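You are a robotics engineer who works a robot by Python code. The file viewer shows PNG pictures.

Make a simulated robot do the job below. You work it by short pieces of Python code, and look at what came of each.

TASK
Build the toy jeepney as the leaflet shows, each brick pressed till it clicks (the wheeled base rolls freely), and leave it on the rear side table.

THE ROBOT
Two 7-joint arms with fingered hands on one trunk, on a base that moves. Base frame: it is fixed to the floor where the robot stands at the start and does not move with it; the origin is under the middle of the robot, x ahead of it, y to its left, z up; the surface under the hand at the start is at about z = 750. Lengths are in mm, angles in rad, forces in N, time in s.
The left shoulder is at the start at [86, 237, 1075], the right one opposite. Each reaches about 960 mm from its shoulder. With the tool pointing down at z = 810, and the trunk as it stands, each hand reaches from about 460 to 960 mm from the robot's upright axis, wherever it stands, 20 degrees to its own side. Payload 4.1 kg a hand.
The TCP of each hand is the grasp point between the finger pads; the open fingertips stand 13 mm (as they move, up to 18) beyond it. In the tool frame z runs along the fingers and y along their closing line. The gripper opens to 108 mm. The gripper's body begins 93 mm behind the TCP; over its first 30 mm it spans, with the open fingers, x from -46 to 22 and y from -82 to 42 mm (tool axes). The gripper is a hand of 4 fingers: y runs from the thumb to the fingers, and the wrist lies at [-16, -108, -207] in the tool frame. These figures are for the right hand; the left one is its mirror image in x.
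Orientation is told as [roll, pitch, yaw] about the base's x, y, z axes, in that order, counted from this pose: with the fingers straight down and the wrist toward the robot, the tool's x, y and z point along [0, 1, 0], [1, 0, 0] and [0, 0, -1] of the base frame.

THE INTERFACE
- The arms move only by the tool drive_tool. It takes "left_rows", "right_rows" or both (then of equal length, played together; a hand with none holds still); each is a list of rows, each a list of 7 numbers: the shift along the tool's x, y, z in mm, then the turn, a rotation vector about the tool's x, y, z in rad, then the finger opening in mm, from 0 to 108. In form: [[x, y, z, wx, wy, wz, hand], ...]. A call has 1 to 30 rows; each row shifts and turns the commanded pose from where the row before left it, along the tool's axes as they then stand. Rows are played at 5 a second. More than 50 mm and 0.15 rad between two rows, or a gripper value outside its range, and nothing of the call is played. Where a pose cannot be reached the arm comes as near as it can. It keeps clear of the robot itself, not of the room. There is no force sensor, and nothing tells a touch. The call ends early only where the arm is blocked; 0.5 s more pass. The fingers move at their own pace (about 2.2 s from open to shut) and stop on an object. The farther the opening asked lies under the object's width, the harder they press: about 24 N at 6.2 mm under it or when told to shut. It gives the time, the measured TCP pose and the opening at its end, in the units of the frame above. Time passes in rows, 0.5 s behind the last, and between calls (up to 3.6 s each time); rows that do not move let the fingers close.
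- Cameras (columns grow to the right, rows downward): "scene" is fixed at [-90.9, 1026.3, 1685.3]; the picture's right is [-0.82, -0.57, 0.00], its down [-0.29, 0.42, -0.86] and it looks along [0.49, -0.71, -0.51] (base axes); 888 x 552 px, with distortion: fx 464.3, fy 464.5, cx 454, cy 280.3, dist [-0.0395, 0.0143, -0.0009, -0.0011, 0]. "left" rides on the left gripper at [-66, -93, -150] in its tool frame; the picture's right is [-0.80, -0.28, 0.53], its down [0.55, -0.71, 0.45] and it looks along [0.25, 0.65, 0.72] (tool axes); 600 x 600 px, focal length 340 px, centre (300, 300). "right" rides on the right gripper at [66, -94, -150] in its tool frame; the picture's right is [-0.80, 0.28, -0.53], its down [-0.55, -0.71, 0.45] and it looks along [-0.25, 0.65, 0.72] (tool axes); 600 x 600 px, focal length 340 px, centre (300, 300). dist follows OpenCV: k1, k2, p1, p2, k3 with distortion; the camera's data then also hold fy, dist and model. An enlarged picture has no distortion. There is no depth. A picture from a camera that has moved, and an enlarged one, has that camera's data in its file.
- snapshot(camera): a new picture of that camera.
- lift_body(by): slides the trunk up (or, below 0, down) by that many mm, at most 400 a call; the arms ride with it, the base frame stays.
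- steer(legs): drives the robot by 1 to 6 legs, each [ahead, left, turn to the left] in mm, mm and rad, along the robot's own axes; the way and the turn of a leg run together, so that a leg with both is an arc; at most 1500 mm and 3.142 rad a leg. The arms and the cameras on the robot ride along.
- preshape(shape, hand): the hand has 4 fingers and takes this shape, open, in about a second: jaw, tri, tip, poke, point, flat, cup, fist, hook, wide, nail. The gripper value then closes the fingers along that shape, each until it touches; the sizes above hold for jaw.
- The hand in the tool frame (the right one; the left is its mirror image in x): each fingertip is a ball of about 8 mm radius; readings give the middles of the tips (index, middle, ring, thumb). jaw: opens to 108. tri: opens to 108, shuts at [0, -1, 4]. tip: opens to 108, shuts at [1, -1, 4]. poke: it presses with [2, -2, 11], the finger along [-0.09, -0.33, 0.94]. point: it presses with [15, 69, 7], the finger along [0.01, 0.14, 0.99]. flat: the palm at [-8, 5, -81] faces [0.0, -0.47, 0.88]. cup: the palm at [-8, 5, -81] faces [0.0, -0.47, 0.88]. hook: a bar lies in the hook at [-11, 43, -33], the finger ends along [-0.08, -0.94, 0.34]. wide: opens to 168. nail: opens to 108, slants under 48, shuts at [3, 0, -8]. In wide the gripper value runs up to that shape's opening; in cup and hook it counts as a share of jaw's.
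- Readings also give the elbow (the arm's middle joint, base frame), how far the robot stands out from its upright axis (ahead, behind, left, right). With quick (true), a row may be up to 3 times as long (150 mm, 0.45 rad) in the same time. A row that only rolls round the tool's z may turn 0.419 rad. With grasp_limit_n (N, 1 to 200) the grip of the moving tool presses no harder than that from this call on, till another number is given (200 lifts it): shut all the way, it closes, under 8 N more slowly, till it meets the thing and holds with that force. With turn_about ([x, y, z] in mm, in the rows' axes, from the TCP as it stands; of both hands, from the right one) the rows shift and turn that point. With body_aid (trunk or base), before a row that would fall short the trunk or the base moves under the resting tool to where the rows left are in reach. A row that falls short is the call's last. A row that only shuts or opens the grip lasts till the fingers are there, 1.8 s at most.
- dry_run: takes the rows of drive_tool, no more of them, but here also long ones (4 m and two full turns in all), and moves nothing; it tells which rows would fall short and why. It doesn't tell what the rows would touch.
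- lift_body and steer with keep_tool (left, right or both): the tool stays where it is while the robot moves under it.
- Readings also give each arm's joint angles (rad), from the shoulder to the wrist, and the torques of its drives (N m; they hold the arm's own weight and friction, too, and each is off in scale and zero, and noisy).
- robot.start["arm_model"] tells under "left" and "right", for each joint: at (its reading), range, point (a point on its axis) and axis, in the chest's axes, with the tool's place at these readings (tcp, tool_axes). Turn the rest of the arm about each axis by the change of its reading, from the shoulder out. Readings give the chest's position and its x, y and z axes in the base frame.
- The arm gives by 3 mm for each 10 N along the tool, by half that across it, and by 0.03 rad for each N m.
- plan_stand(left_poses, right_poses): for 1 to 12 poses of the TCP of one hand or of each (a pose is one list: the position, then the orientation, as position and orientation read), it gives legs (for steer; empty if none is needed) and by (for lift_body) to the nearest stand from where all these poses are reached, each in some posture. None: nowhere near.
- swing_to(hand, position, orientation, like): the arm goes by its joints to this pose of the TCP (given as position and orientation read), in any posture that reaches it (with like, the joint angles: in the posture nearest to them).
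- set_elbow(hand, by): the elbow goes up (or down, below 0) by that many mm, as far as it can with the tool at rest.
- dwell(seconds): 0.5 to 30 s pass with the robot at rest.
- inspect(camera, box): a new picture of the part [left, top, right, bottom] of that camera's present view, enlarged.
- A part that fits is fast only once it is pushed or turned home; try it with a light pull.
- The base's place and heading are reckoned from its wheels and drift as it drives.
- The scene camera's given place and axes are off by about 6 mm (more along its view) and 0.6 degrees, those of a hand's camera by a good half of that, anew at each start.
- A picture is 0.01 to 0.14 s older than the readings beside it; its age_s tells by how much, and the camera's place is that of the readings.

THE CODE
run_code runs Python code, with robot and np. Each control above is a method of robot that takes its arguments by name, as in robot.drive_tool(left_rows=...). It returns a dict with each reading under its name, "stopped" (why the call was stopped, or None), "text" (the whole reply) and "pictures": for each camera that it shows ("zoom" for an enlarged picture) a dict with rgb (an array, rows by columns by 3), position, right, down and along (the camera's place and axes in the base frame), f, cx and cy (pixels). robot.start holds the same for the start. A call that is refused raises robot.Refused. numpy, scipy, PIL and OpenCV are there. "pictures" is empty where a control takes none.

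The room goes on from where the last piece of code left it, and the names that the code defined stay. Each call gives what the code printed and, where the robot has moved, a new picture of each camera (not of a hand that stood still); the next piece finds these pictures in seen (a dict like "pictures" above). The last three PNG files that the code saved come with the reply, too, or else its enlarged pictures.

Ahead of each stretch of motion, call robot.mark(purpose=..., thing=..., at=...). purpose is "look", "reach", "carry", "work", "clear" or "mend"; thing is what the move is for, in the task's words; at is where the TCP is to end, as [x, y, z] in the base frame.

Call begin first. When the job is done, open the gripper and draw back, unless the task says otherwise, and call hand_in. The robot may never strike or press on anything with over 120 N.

Request:
begin()

```text
The code runs in /workdir/runs/start0.
time: 0.0
left_position: [591.2, 323.3, 1002.2]
left_orientation: [0.0, 0.002, -0.001]
left_gripper_width: 107.6
left_shape: jaw
left_fingertips: [[-9.1, 61.2, 4.0], [9.9, 62.0, 4.0], [28.1, 62.3, -0.2], [7.3, -60.7, 2.1]]
left_joint angles: [0.827, 1.143, -0.298, 2.236, 1.114, -1.77, 0.953]
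left_joint torques: [16.8, 9.21, 8.27, -1.05, -1.32, 0.23, 0.65]
left_elbow: [299.9, 550.4, 1007.9]
right_position: [602.7, -213.2, 1036.2]
right_orientation: [0.001, 0.002, -0.001]
right_gripper_width: 107.4
right_shape: jaw
right_fingertips: [[8.8, 60.6, 3.9], [-10.3, 62.1, 3.4], [-28.4, 62.0, -0.6], [-7.3, -61.1, 2.1]]
right_joint angles: [1.306, 1.136, -0.661, 1.854, -1.915, 1.669, -2.253]
right_joint torques: [21.04, 5.98, 12.12, -1.36, 0.27, -0.49, -0.11]
right_elbow: [360.0, -504.0, 1118.5]
trunk travel left (down, up): [-575.0, 365.0]
robot x, y, heading: [-0.5, 0.7, -0.002]
stands out: [684.0, 289.0, 632.0, 588.0]
chest position: [3.9, -0.9, 1067.6]
chest axes: [[1.0, 0.0, -0.004], [0.0, 1.0, -0.0003], [0.004, 0.0003, 1.0]]
at 0 s; pictures: scene, right, left
```

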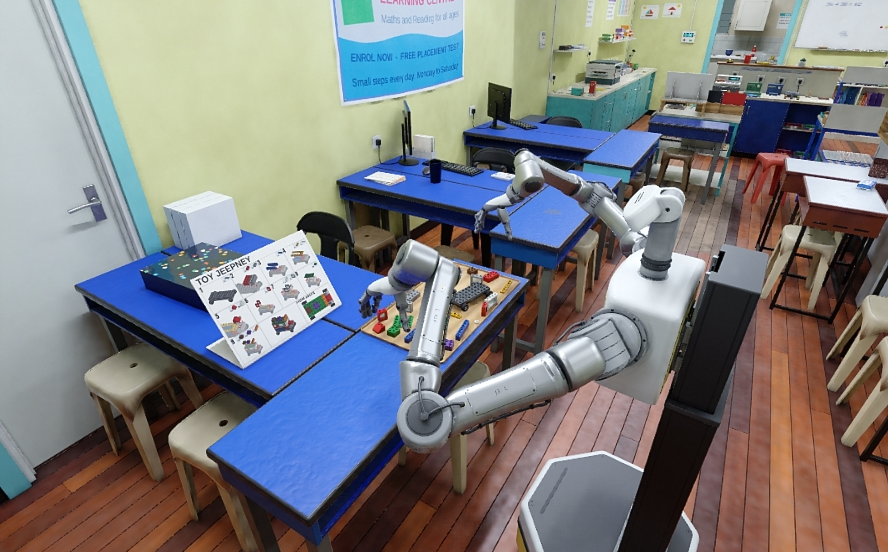

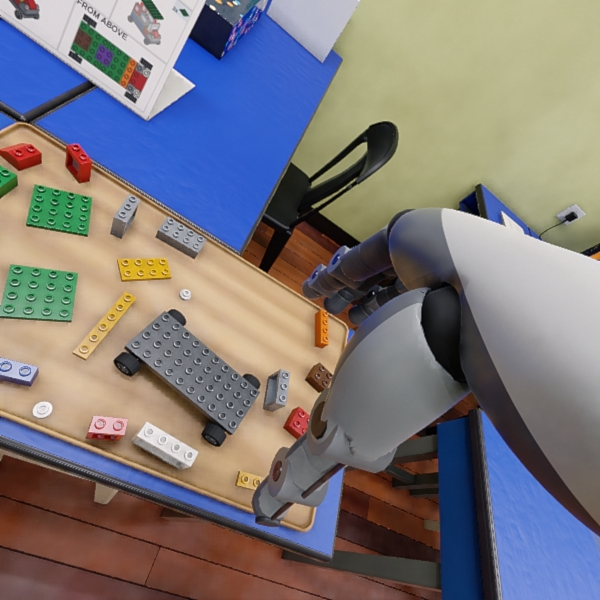

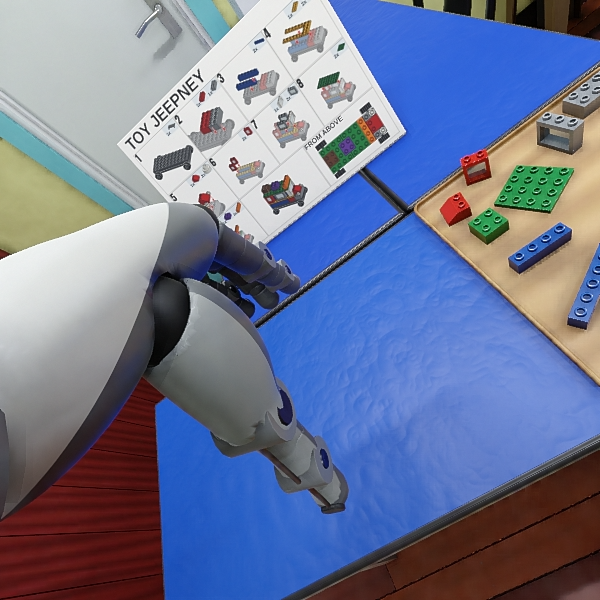

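```python
from PIL import Image
import cv2, json
print(robot.start.keys())
print(robot.start['arm_model'])
def save(p,name):
    Image.fromarray(np.asarray(p['rgb']).astype(np.uint8)).save(name)
r=robot.inspect(camera='scene',box=[180,220,350,380]); print(r['text'])
p=r['pictures']['zoom']; print({k:v for k,v in p.items() if k!='rgb'}, p['rgb'].shape)
save(p,'a.png')
r=robot.inspect(camera='left',box=[110,0,410,300]); save(r['pictures']['zoom'],'b.png')
r=robot.inspect(camera='scene',box=[355,245,535,375]); save(r['pictures']['zoom'],'c.png')
```

```text
dict_keys(['stopped', 'text', 'time', 'left_position', 'left_orientation', 'left_gripper_width', 'left_shape', 'left_fingertips', 'left_joint angles', 'left_joint torques', 'left_elbow', 'right_position', 'right_orientation', 'right_gripper_width', 'right_shape', 'right_fingertips', 'right_joint angles', 'right_joint torques', 'right_elbow', 'trunk travel left (down, up)', 'robot x, y, heading', 'stands out', 'chest position', 'chest axes', 'pictures', 'arm_model'])
{'left': {'at': [0.82711, 1.14354, -0.2981, 2.23629, 1.11404, -1.76994, 0.95295], 'range': [[-1.15192, 2.96706], [-0.40143, 2.56563], [-2.56563, 2.56563], [0.03491, 2.51327], [-2.86234, 2.86234], [-2.00713, 2.00713], [-3.00197, 3.00197]], 'point': [[65.7, 165.4, 0.6], [81.7, 236.9, 7.4], [138.0, 334.1, -16.4], [294.8, 550.0, -56.8], [357.7, 479.8, 0.3], [474.5, 338.3, 145.2], [507.8, 338.3, 101.5]], 'axis': [[0.0012, -0.9553, -0.2958], [0.6742, -0.2177, 0.7058], [-0.4901, -0.8467, 0.207], [0.3301, -0.4001, -0.8549], [-0.3319, 0.7987, -0.502], [-0.6475, -0.5799, -0.4945], [-0.6068, -0.0004, 0.7949]], 'slides': [False, False, False, False, False, False, False], 'tcp': [584.0, 322.2, -61.1], 'tool_axes': [[-0.0008, 1.0, -0.0001], [1.0, 0.0008, 0.0062], [0.0062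, -0.0001, -1.0]]}, 'right': {'at': [1.30481, 1.13569, -0.66165, 1.85389, -1.91532, 1.66888, -2.25305], 'range': [[-1.15192, 2.96706], [-0.40143, 2.56563], [-2.56563, 2.56563], [0.03491, 2.51327], [-2.86234, 2.86234], [-2.00713, 2.00713], [-3.00197, 3.00197]], 'point': [[65.7, -166.0, 0.5], [86.6, -234.8, 15.9], [161.0, -322.2, 22.0], [354.7, -507.7, 51.8], [426.3, -444.0, 106.3], [484.6, -229.5, 178.7], [518.0, -229.5, 135.0]], 'axis': [[-0.0012, -0.9554, 0.2952], [-0.2591, -0.2849, -0.9229], [0.6469, -0.7607, 0.0532], [-0.4066, -0.2851, 0.868], [0.4388, 0.7724, 0.4592], [-0.617, 0.6305, -0.471], [0.6072, 0.0007, -0.7946]], 'slides': [False, False, False, False, False, False, False], 'tcp': [594.2, -213.2, -27.5], 'tool_axes': [[-0.0005, 1.0, 0.0005], [1.0, 0.0005, 0.0067], [0.0067, 0.0005, -1.0]]}}
3.39 times; it has an f, cx and cy of its own
{'position': array([ -90.9, 1026.3, 1685.3]), 'right': array([-0.8213, -0.5705,  0.    ]), 'down': array([-0.2893,  0.4166, -0.8618]), 'along': array([ 0.4916, -0.7078, -0.5072]), 'f': 1575.6, 'cx': 1091.1, 'cy': 206.2, 'age_s': 0.025} (549, 888, 3)
at 0 s; pictures: a.png, b.png, c.png
```

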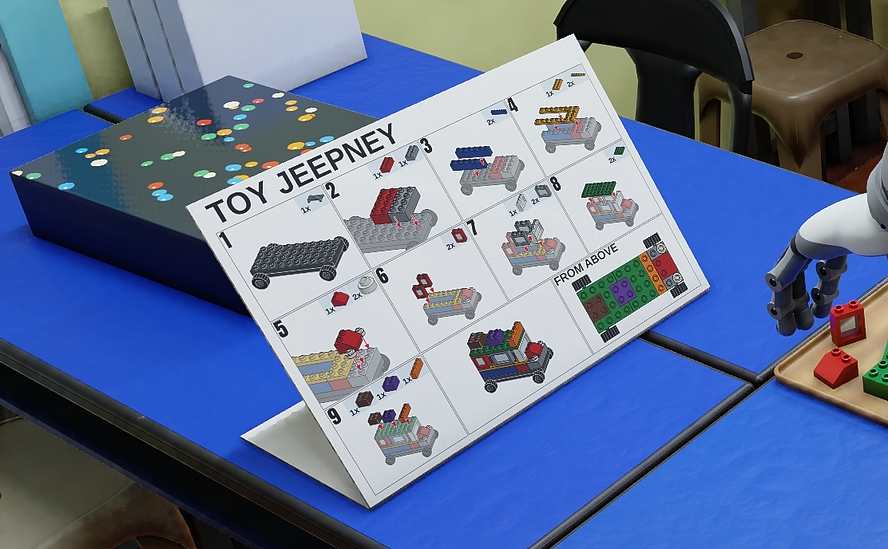

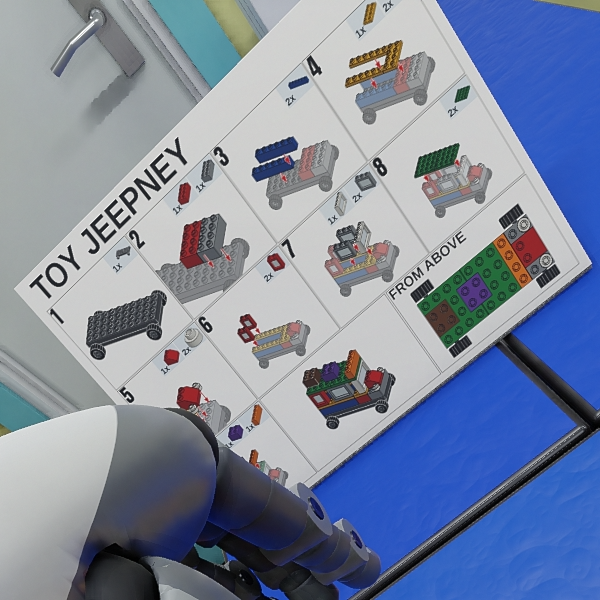

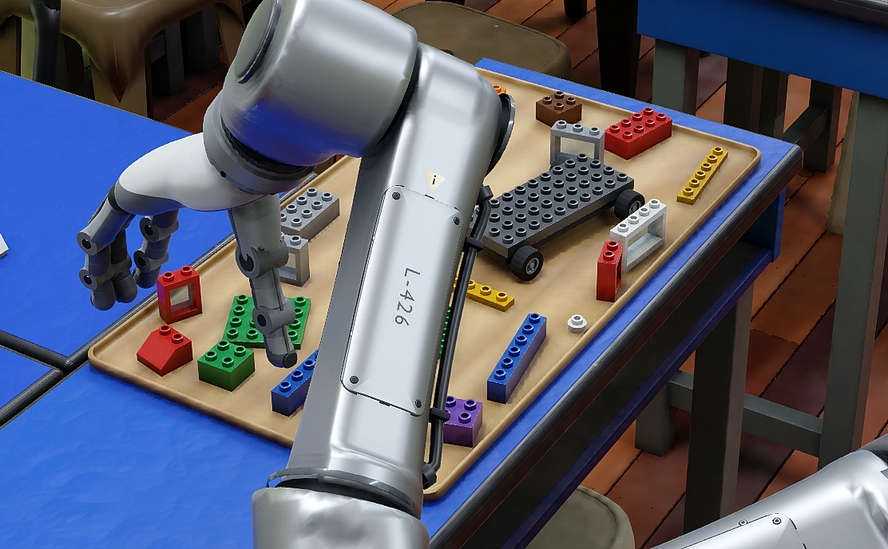

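```python
def zoom(cam,box):
    return robot.inspect(camera=cam,box=[int(b) for b in box])['pictures']['zoom']
def proj(p,X):
    X=np.asarray(X,float)-p['position']
    z=X@p['along']
    return np.stack([p['cx']+p['f']*(X@p['right'])/z,p['cy']+p['f']*(X@p['down'])/z],-1)
def ray(p,u,v):
    d=p['along']+p['right']*(u-p['cx'])/p['f']+p['down']*(v-p['cy'])/p['f']
    return d/np.linalg.norm(d)
def onz(p,u,v,z):
    d=ray(p,u,v); return p['position']+d*(z-p['position'][2])/d[2]
def tri(obs):
    A=np.zeros((3,3));b=np.zeros(3)
    for p,u,v in obs:
        d=ray(p,u,v);M=np.eye(3)-np.outer(d,d);A+=M;b+=M@p['position']
    X=np.linalg.solve(A,b)
    return X,[float(np.linalg.norm(np.cross(X-p['position'],ray(p,u,v)))) for p,u,v in obs]
def mosaic(cam,box,step,tile):
    out=[]
    for y in np.arange(box[1],box[3],step):
        for x in np.arange(box[0],box[2],step):
            x0=min(x,600-tile);y0=min(y,600-tile)
            out.append(zoom(cam,[x0,y0,x0+tile,y0+tile]))
    return out
def render(ps,O,ex,ey,w,h):
    # plane picture, O + u*ex + v*ey
    U,V=np.meshgrid(np.arange(w),np.arange(h))
    X=O+U[...,None]*ex+V[...,None]*ey
    acc=np.zeros((h,w,3));ws=np.zeros((h,w))
    for p in ps:
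        uv=proj(p,X).astype(np.float32)
        H,W=p['rgb'].shape[:2]
        wt=np.clip(np.minimum(np.minimum(uv[...,0],W-1-uv[...,0]),np.minimum(uv[...,1],H-1-uv[...,1])),0,30)
        im=cv2.remap(np.asarray(p['rgb']).astype(np.uint8),uv[...,0],uv[...,1],cv2.INTER_CUBIC)
        acc+=im*wt[...,None];ws+=wt
    return np.clip(acc/np.maximum(ws,1e-6)[...,None],0,255).astype(np.uint8)
ps=zoom('scene',[180,220,350,380]); pl=zoom('left',[110,0,410,300])
TL,_=tri([(ps,186,205),(pl,15,288)]);print(TL,_)
BR,_=tri([(ps,710,289),(pl,594,266)]);print(BR,_)
X,_=tri([(ps,607,293),(pl,475,292)]);print(X,_)
X,_=tri([(ps,225,241),(pl,55,316)]);print(X,_)
X,_=tri([(ps,513,104),(pl,314,69)]);print(X,_)
X,_=tri([(ps,756,384),(pl,590,425)]);print(X,_)
print(onz(ps,371,508,750),onz(ps,710,289,750))
Ltiles=mosaic('left',[110,0,410,290],80,100)
print(len(Ltiles),Ltiles[0]['rgb'].shape,Ltiles[0]['f'])
```

```text
[1192.68754874  519.58199634 1010.60367745] [0.045909632224616664, 0.04590963222447108]
[1066.35361755   86.64647866  736.75621755] [1.0972773162608427, 1.0972773162613148]
[1113.49678084  182.86365353  764.61145855] [2.477177179774838, 2.4771771797746194]
[1171.09613319  507.39123674  977.3655025 ] [0.9994422297760435, 0.9994422297759331]
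[1186.11797321  199.75852081  974.71035547] [0.5989075106467023, 0.5989075106463023]
[900.17560179 181.98691057 738.7980189 ] [0.773573664955674, 0.7735736649557894]
[1038.16164985  515.34352298  750.        ] [1051.88154575   98.73994191  750.        ]
16 (600, 600, 3) 2037.0
at 0 s; pictures: 020_zoom.png, 021_zoom.png, 022_zoom.png
```

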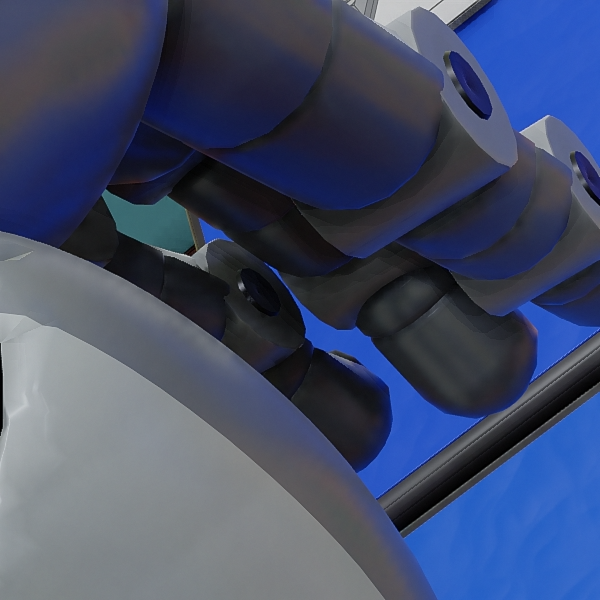

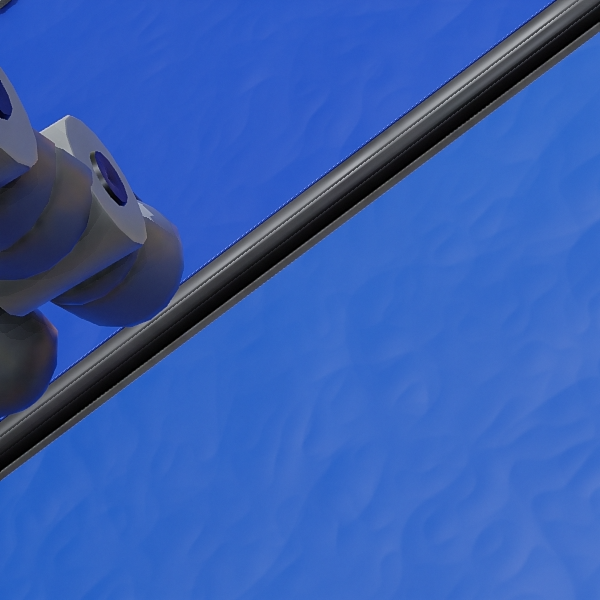

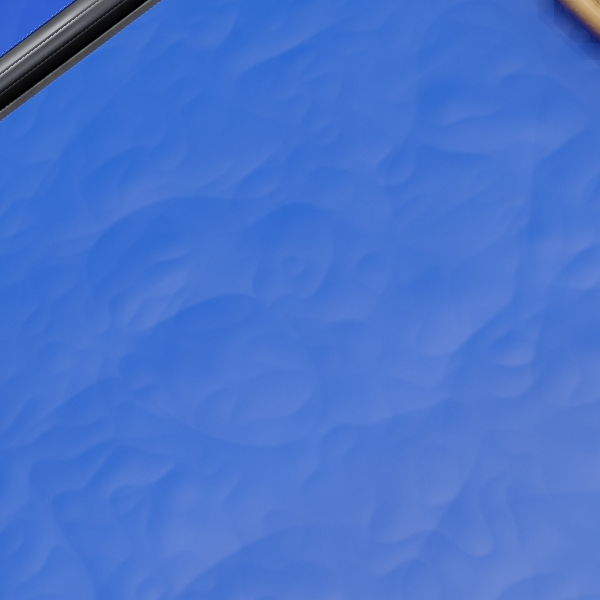

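```python
P=np.array([[1192.7,519.6,1010.6],[1066.4,86.6,736.8],[1113.5,182.9,764.6],[1171.1,507.4,977.4],[1186.1,199.8,974.7]])
c=P.mean(0);n=np.linalg.svd(P-c)[2][2];print(n,(P-c)@n)
def onplane(p,u,v,c,n):
    d=ray(p,u,v);return p['position']+d*((c-p['position'])@n)/(d@n)
cs=[onplane(ps,u,v,c,n) for u,v in [(186,205),(575,35),(710,289),(371,508)]]
print(np.round(cs))
ex=cs[1]-cs[0];Wd=np.linalg.norm(ex);ex/=Wd;ey=np.cross(n,ex);ey*=np.sign(ey@(cs[3]-cs[0]));Hd=(cs[3]-cs[0])@ey
print(Wd,Hd)
s=0.22
im=render(Ltiles,cs[0]-10*ex-10*ey,ex*s,ey*s,int((Wd+20)/s),int((Hd+20)/s))
print(im.shape)
Image.fromarray(im).save('leafL.png')
St=[zoom('scene',b) for b in [[180,225,328,317],[200,225,348,317],[190,280,338,372],[200,260,348,352]]]
im2=render(St,cs[0]-10*ex-10*ey,ex*s,ey*s,int((Wd+20)/s),int((Hd+20)/s))
Image.fromarray(im2).save('leafS.png')
```

```text
[-0.91528623 -0.02543539  0.40200019] [ -1.03732976  15.50919296 -18.87461128   5.69675836  -1.29401027]
[[1192.  520. 1011.]
 [1203.  101. 1010.]
 [1079.   76.  727.]
 [1067.  502.  726.]]
418.6238926387651 311.20600132507747
(1505, 1993, 3)
at 0 s; pictures: leafL.png, leafS.png
```

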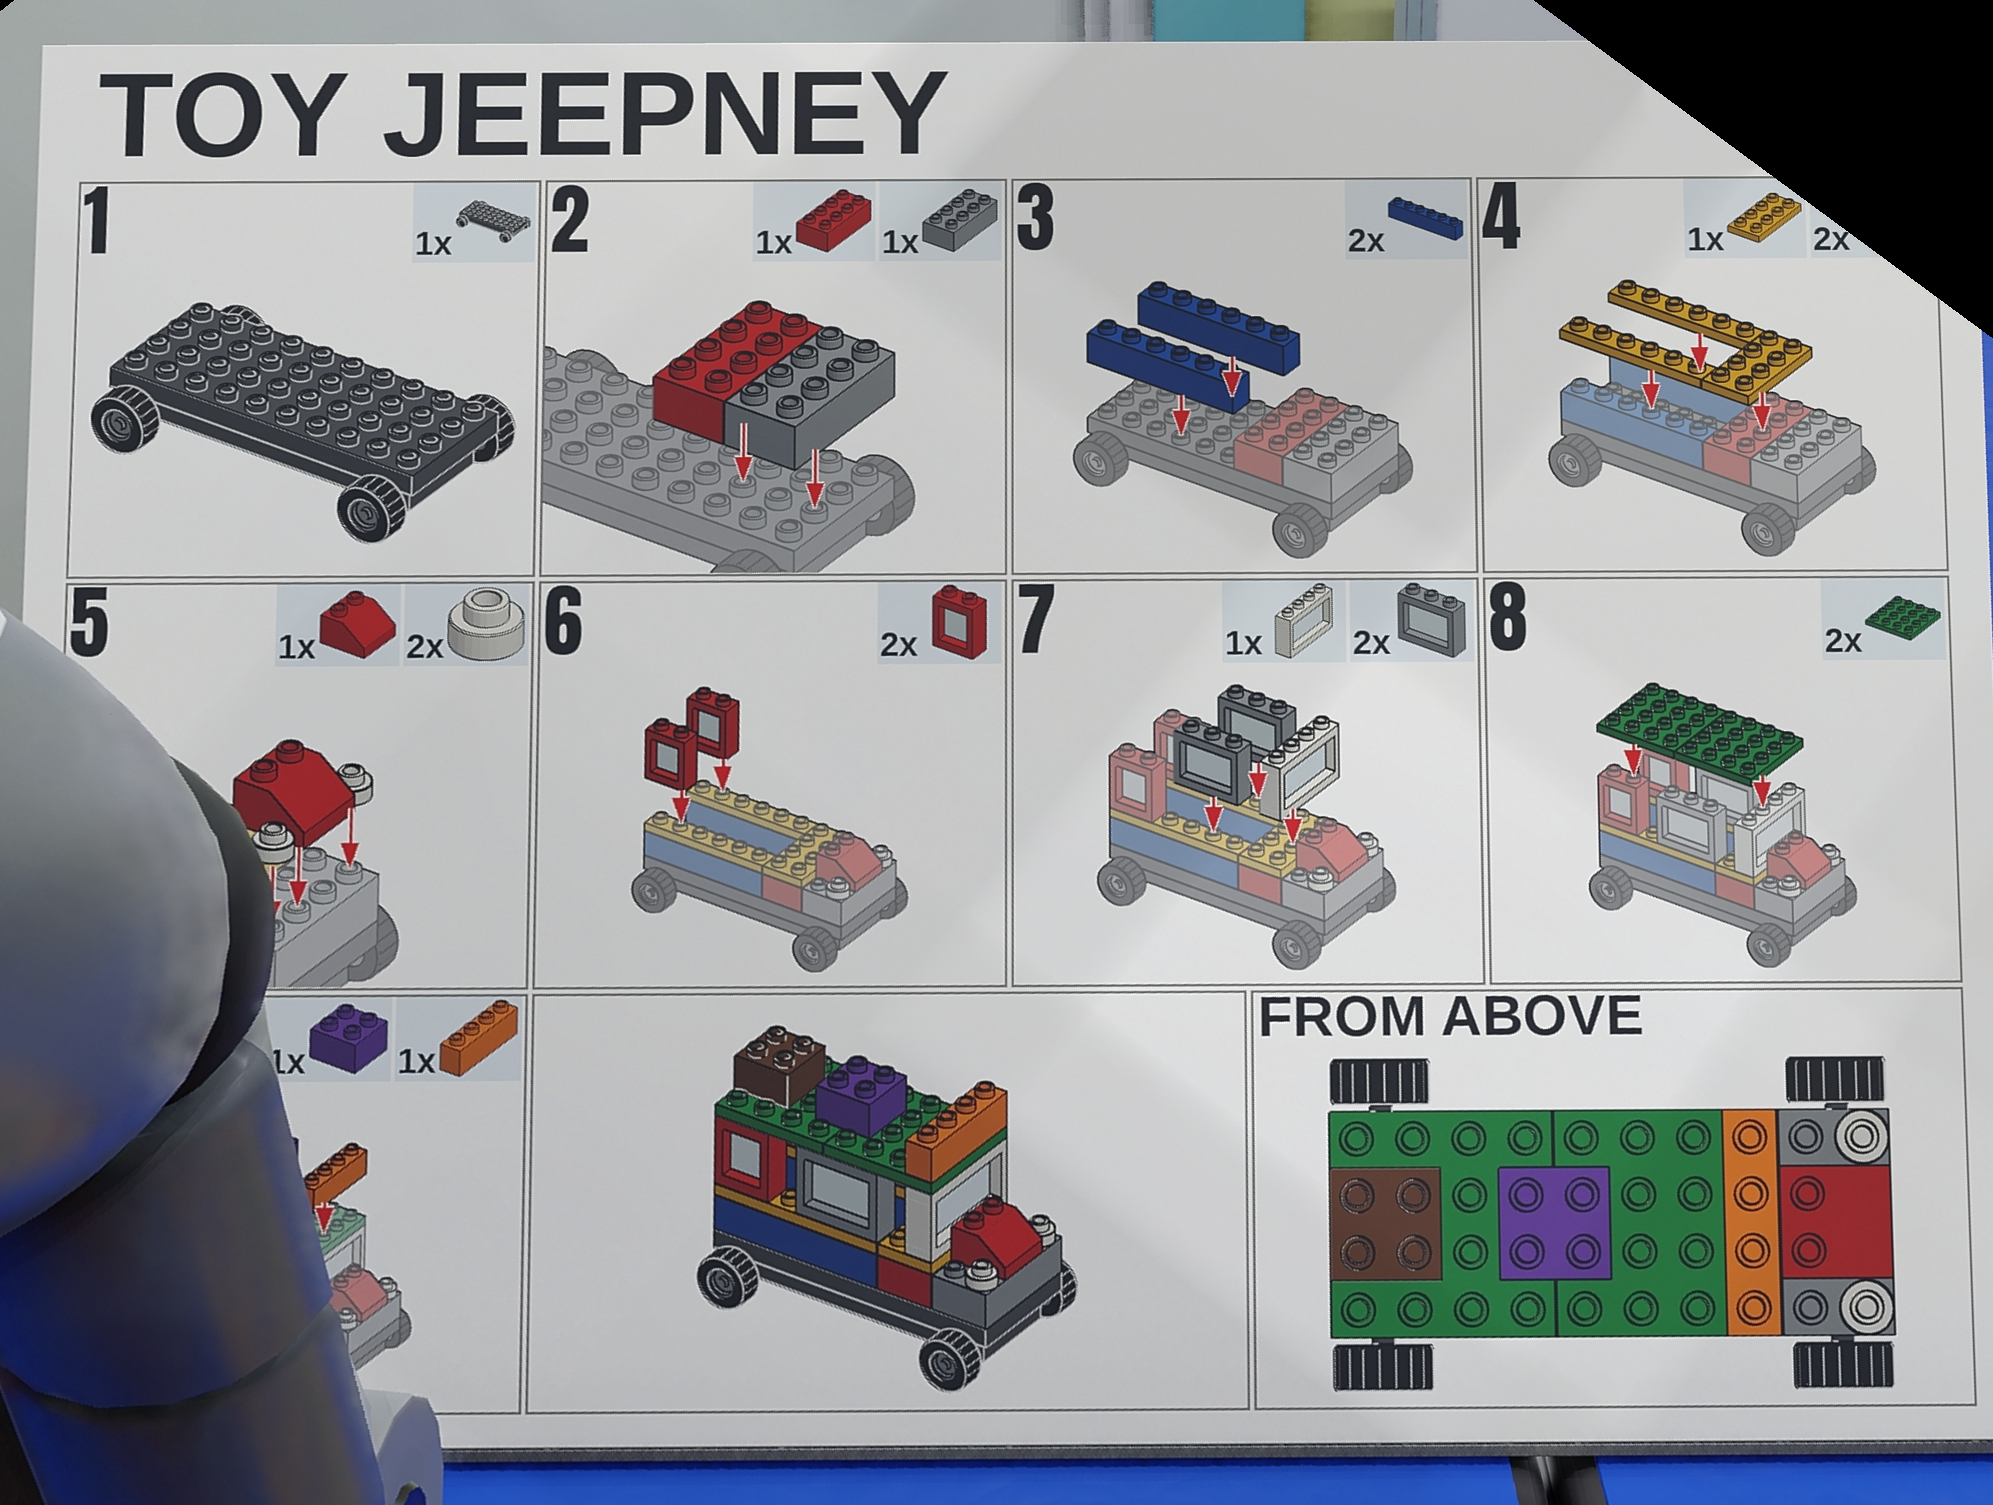

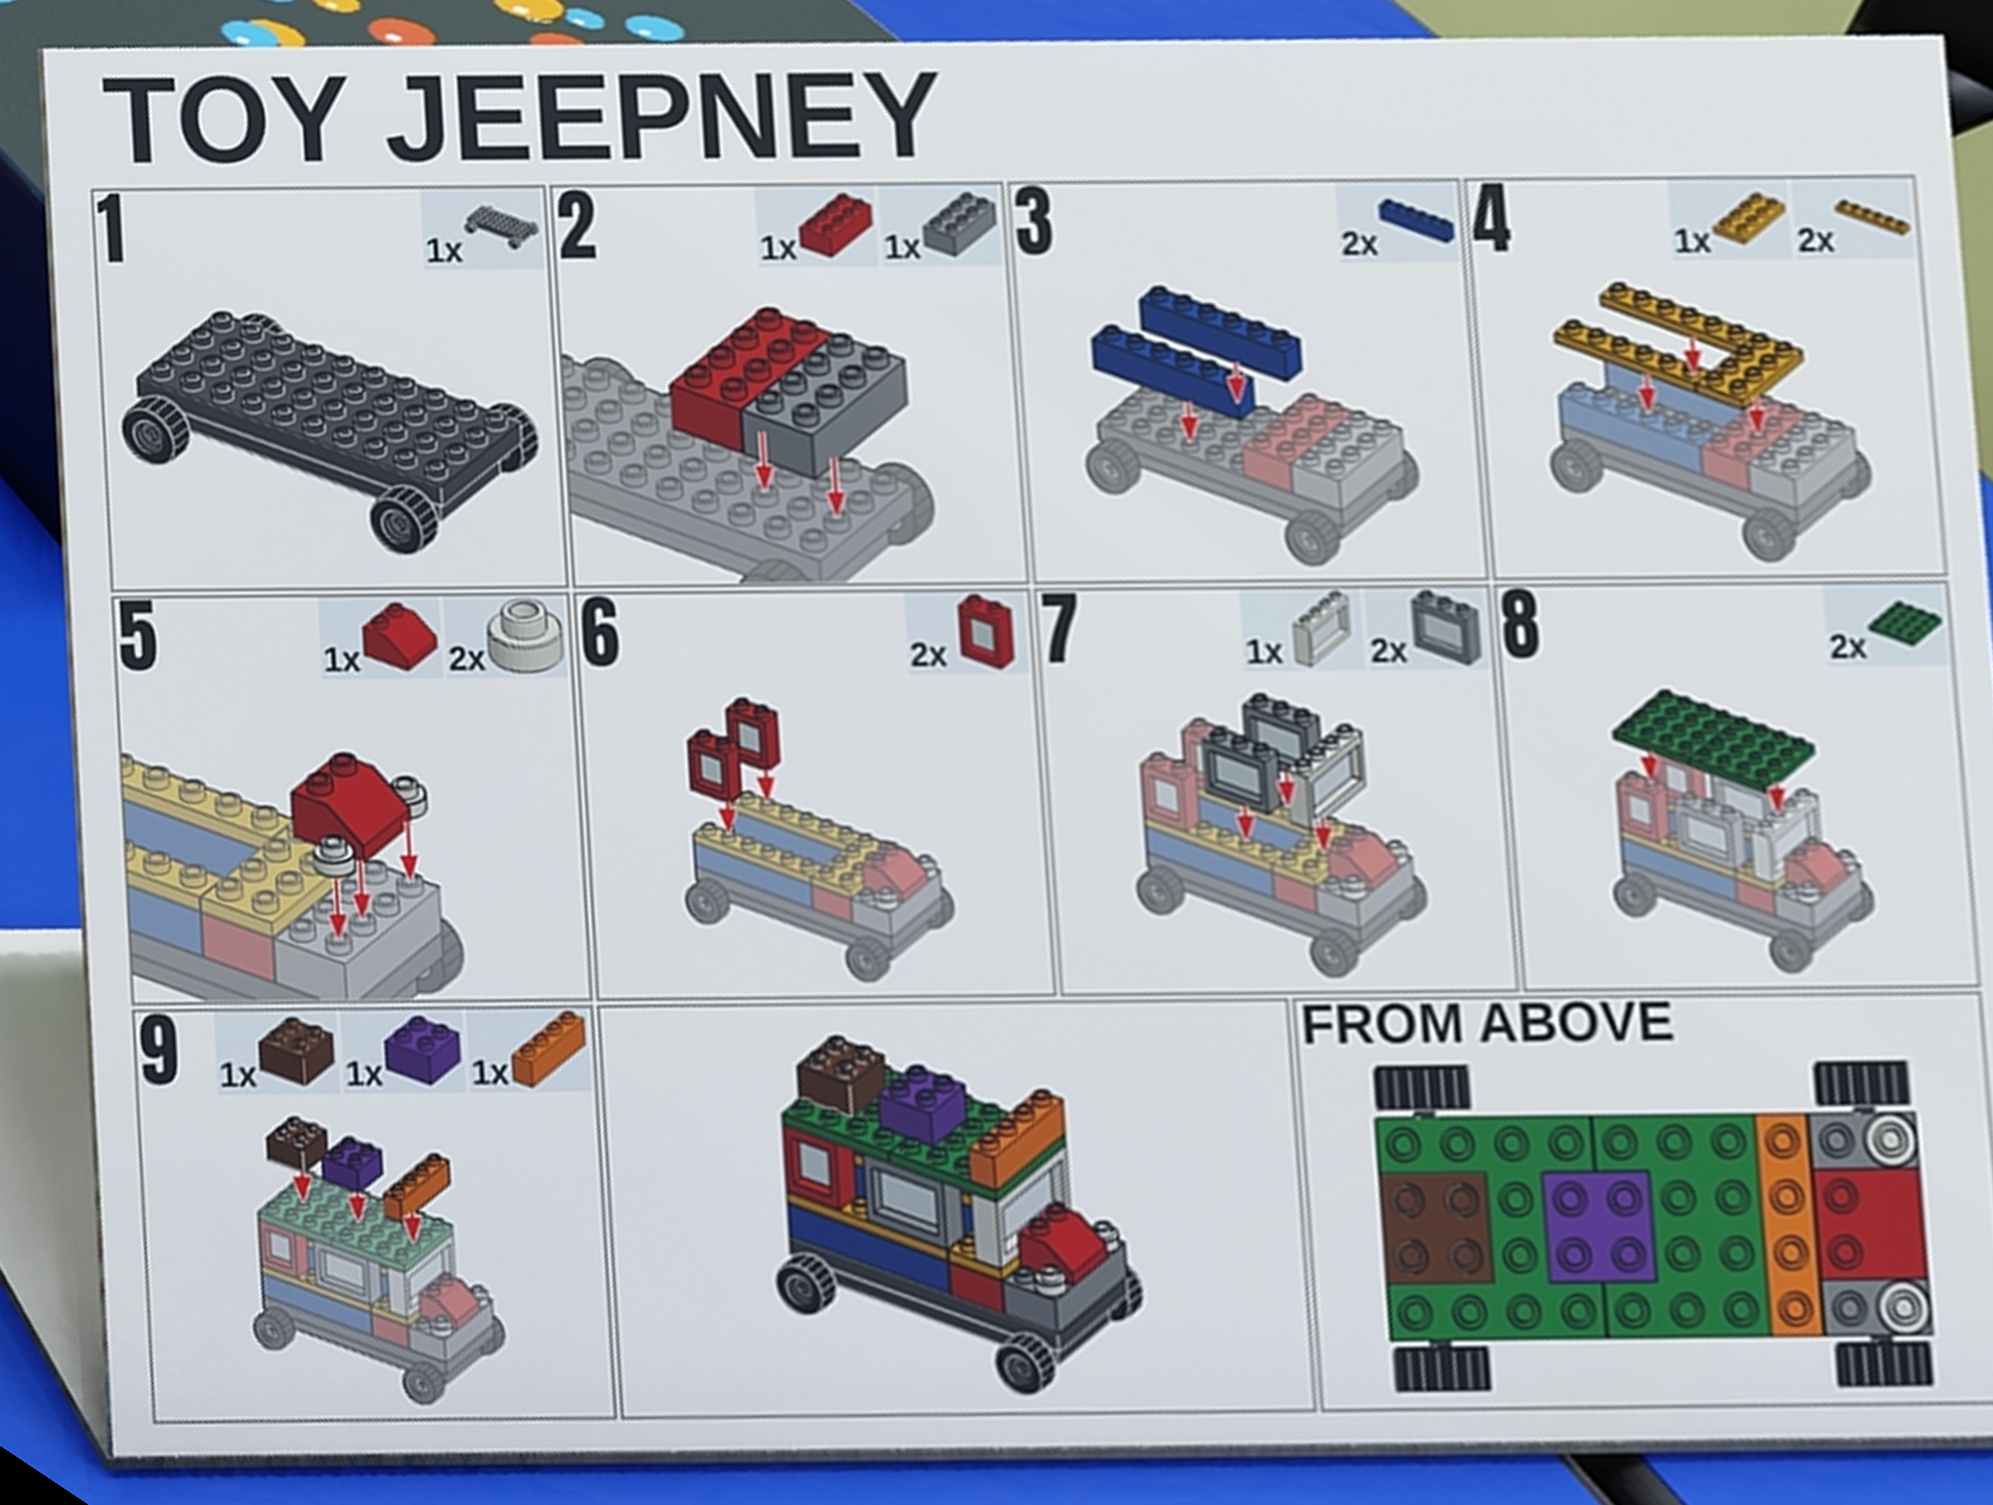

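```python
Rt=mosaic('right',[0,100,400,560],130,150)
Lt=mosaic('left',[400,40,600,420],130,150)
def topview(ps,x0,x1,y0,y1,z,s,name=None,grid=50):
    # picture: up = +x, left = +y
    w=int((y1-y0)/s);h=int((x1-x0)/s)
    im=render(ps,np.array([x1,y1,z],float),np.array([0,-s,0]),np.array([-s,0,0]),w,h).copy()
    if grid:
        for x in np.arange(np.ceil(x0/grid)*grid,x1,grid):
            v=int((x1-x)/s);cv2.line(im,(0,v),(12,v),(255,255,255),1);cv2.putText(im,str(int(x)),(14,v+4),0,0.45,(255,255,255),1)
            for y in np.arange(np.ceil(y0/grid)*grid,y1,grid):
                u=int((y1-y)/s);cv2.drawMarker(im,(u,v),(255,255,255),0,6,1)
        for y in np.arange(np.ceil(y0/grid)*grid,y1,grid):
            u=int((y1-y)/s);cv2.putText(im,str(int(y)),(u-12,14),0,0.45,(255,255,255),1)
    if name: Image.fromarray(im).save(name)
    return im
topview(Rt,450,950,-420,250,755,0.45,'a.png')
topview(Lt,450,950,-220,250,755,0.45,'b.png')
St=[zoom('scene',b) for b in [[350,270,498,362],[400,250,548,342],[380,290,528,382]]]
topview(St,450,950,-420,250,755,0.45,'c.png');
```

```text
at 0 s; pictures: a.png, b.png, c.png
```

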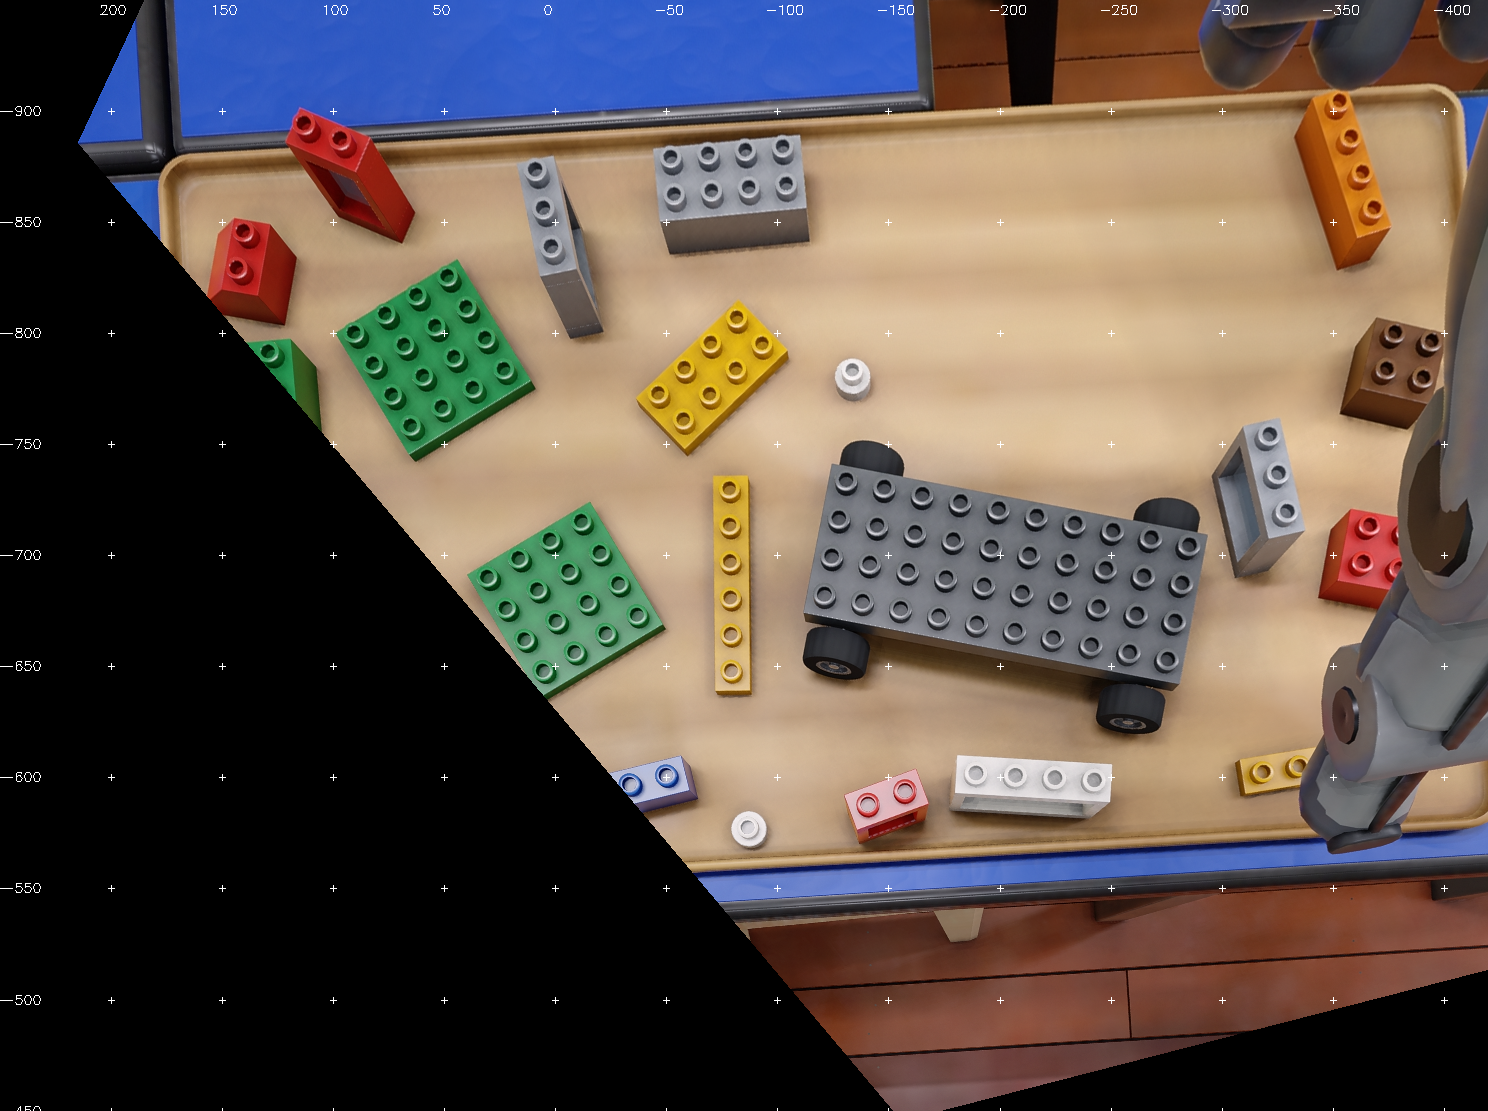

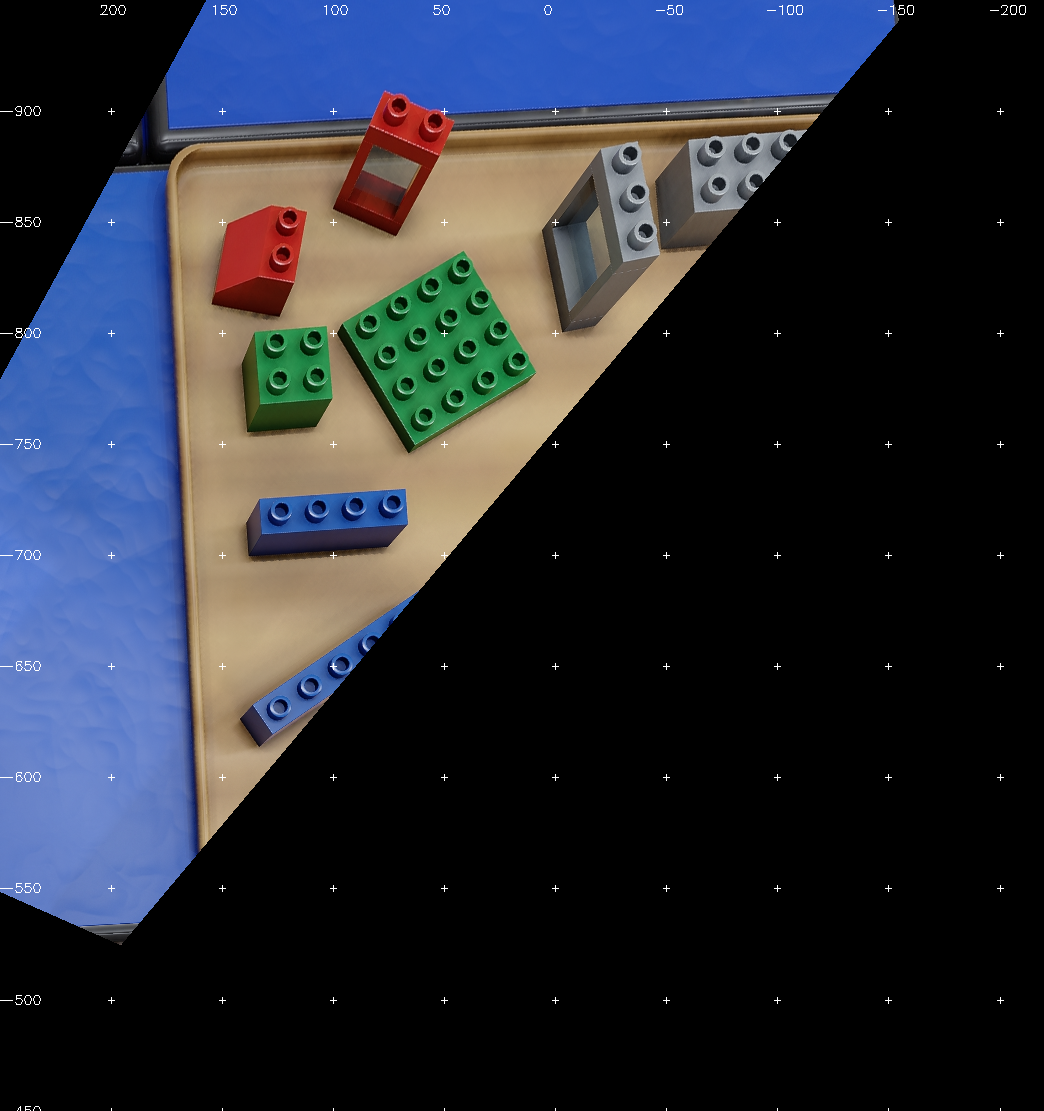

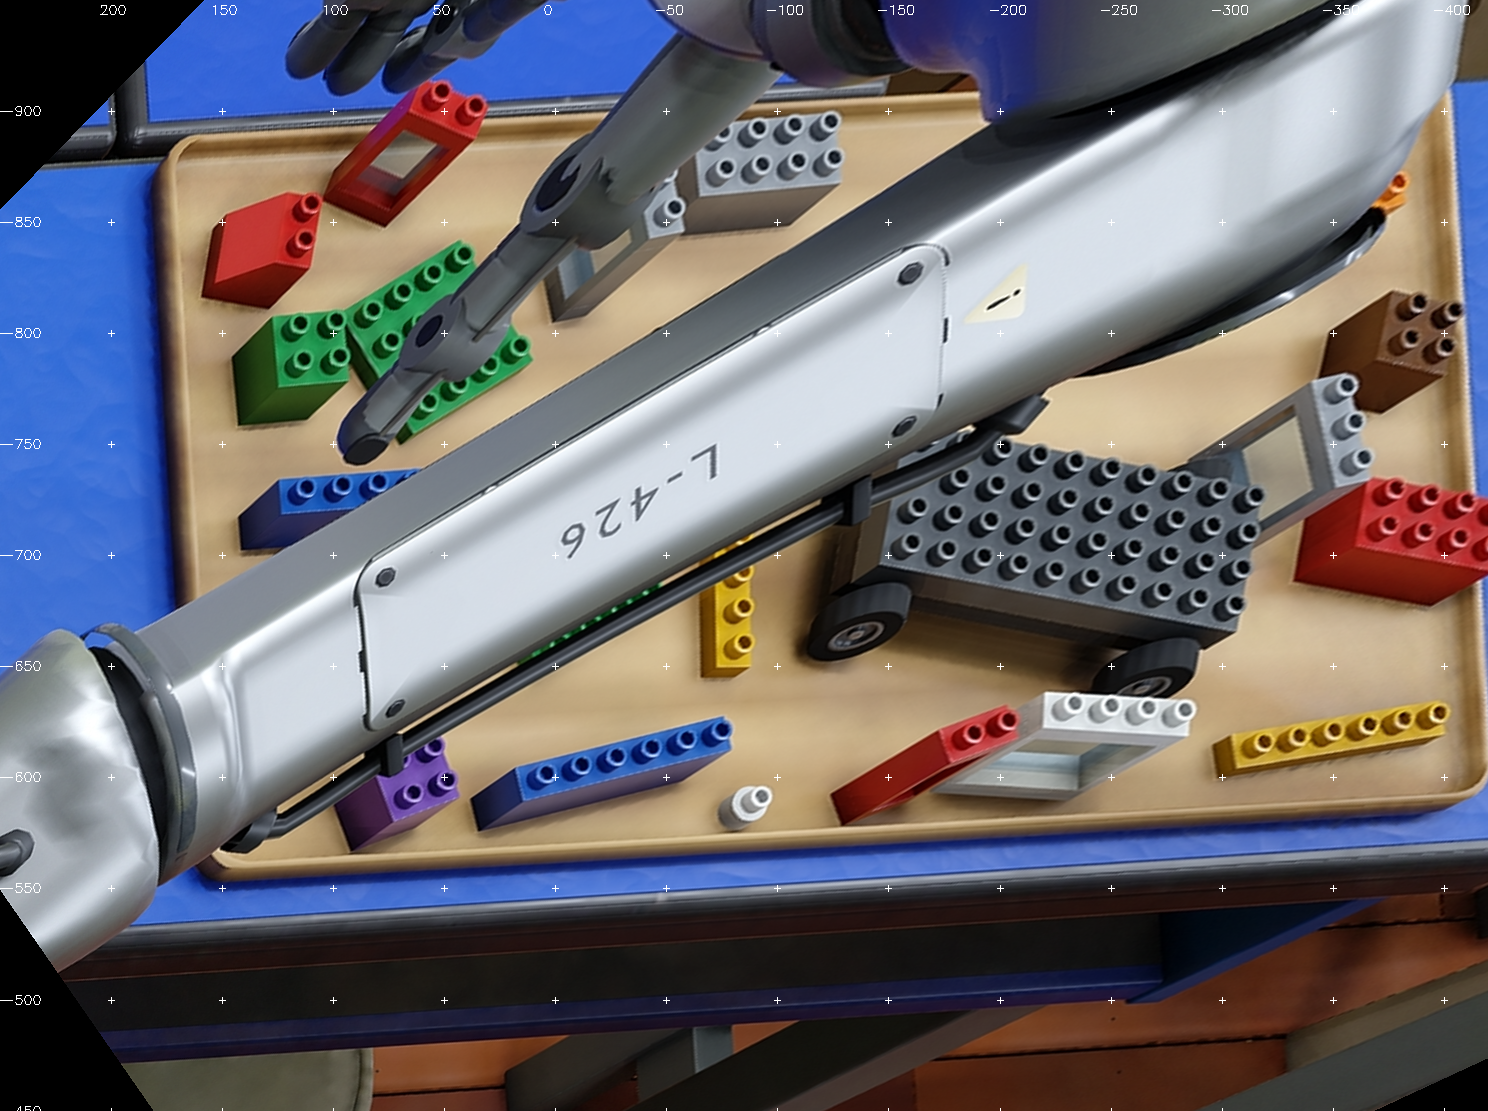

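```python
save(zoom('scene',[440,60,888,340]),'a.png')
save(zoom('scene',[330,110,680,330]),'b.png')
save(zoom('right',[300,150,600,450]),'c.png')
p=robot.start['pictures']['scene']
print({k:v for k,v in p.items() if k!='rgb'})
for nm,(u,v) in dict(a=(480,232),b=(560,253),c=(620,178),d=(585,160),e=(630,167),f=(660,135),g=(650,122),h=(728,128),i=(808,205),j=(885,212),k=(785,170),l=(338,183),m=(528,280),n=(208,452),o=(308,523),q=(465,133)).items():
    print(nm,np.round(onz(p,u,v,750)))
```

```text
{'position': array([ -90.9, 1026.3, 1685.3]), 'right': array([-0.8213, -0.5705,  0.    ]), 'down': array([-0.2893,  0.4166, -0.8618]), 'along': array([ 0.4916, -0.7078, -0.5072]), 'f': 464.3, 'cx': 454.0, 'cy': 280.3, 'fy': 464.5, 'dist': array([-0.0395,  0.0143, -0.0009, -0.0011,  0.    ]), 'model': 'radial', 'age_s': 0.025}
a [ 975. -728.  750.]
b [ 567. -741.  750.]
c [  680. -1932.   750.]
d [ 1012. -2191.   750.]
e [  699. -2205.   750.]
f [  767. -3271.   750.]
g [  977. -3754.   750.]
h [  333. -3894.   750.]
i [ -314. -2055.   750.]
j [ -652. -2167.   750.]
k [ -169. -2726.   750.]
l [2078. -843.  750.]
m [ 575. -449.  750.]
n [837. 742. 750.]
o [494. 723. 750.]
q [ 2165. -2388.   750.]
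at 0 s; pictures: a.png, b.png, c.png
```

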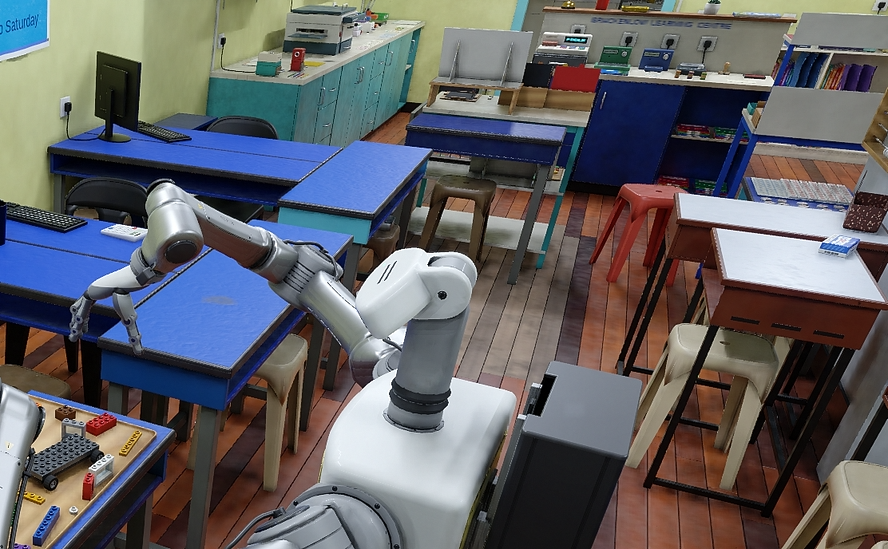

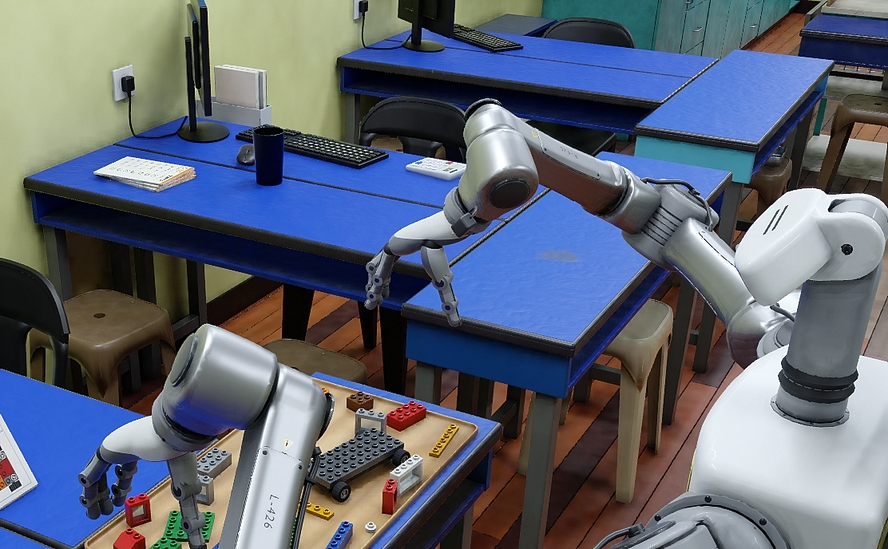

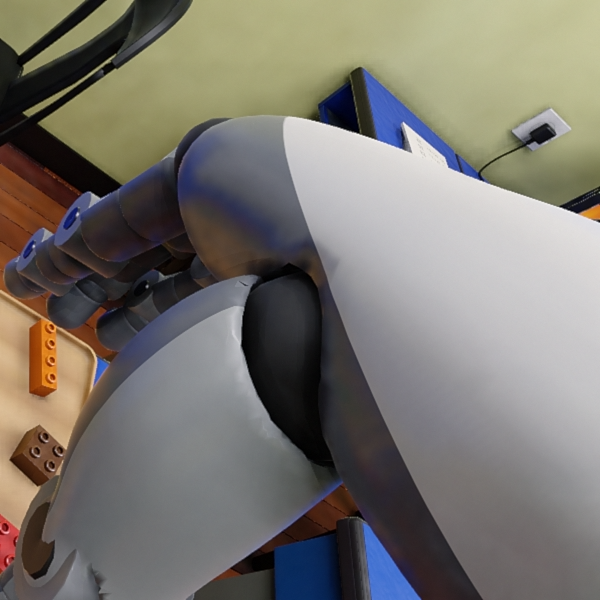

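```python
import time,os
print(os.cpu_count())
save(zoom('right',[105,295,265,455]),'a.png')
save(zoom('left',[435,95,595,255]),'b.png')
save(zoom('scene',[400,255,548,347]),'c.png')
p=robot.start['pictures']['scene']
for nm,(u,v) in dict(stoolfoot=(459,491),stoolfoot2=(490,443),leg=(507,368)).items(): print(nm,np.round(onz(p,u,v,0)))
for nm,(u,v) in dict(b1=(548,459),b2=(605,451),b3=(520,505),b4=(641,466)).items(): print(nm,np.round(onz(p,u,v,300)),np.round(onz(p,u,v,400)))
for c in ['left','right']:
    print({k:v for k,v in robot.start['pictures'][c].items() if k!='rgb'})
import scipy; print(scipy.__version__, cv2.__version__)
try:
    import numba; print('numba')
except Exception as e: print(e)
```

```text
2
stoolfoot [569.  42.   0.]
stoolfoot2 [ 589. -236.   -0.]
leg [ 772. -720.   -0.]
b1 [262. -68. 300.] [237.  11. 400.]
b2 [ 108. -218.  300.] [  93. -128.  400.]
b3 [261. 146. 300.] [236. 210. 400.]
b4 [ -18. -227.  300.] [ -23. -137.  400.]
{'position': array([ 499.6,  257.9, 1150.9]), 'right': array([-0.2829, -0.7993, -0.5301]), 'down': array([-0.7058,  0.5478, -0.4492]), 'along': array([ 0.6495,  0.2471, -0.7192]), 'f': 339.5, 'cx': 300.0, 'cy': 300.0, 'age_s': 0.042}
{'position': array([ 507.3, -147.5, 1186.3]), 'right': array([ 0.284 , -0.7974,  0.5323]), 'down': array([-0.7062, -0.5495, -0.4464]), 'along': array([ 0.6485, -0.2491, -0.7192]), 'f': 339.5, 'cx': 300.0, 'cy': 300.0, 'age_s': 0.044}
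1.16.1 4.12.0
No module named 'numba'
at 0 s; pictures: a.png, b.png, c.png
```

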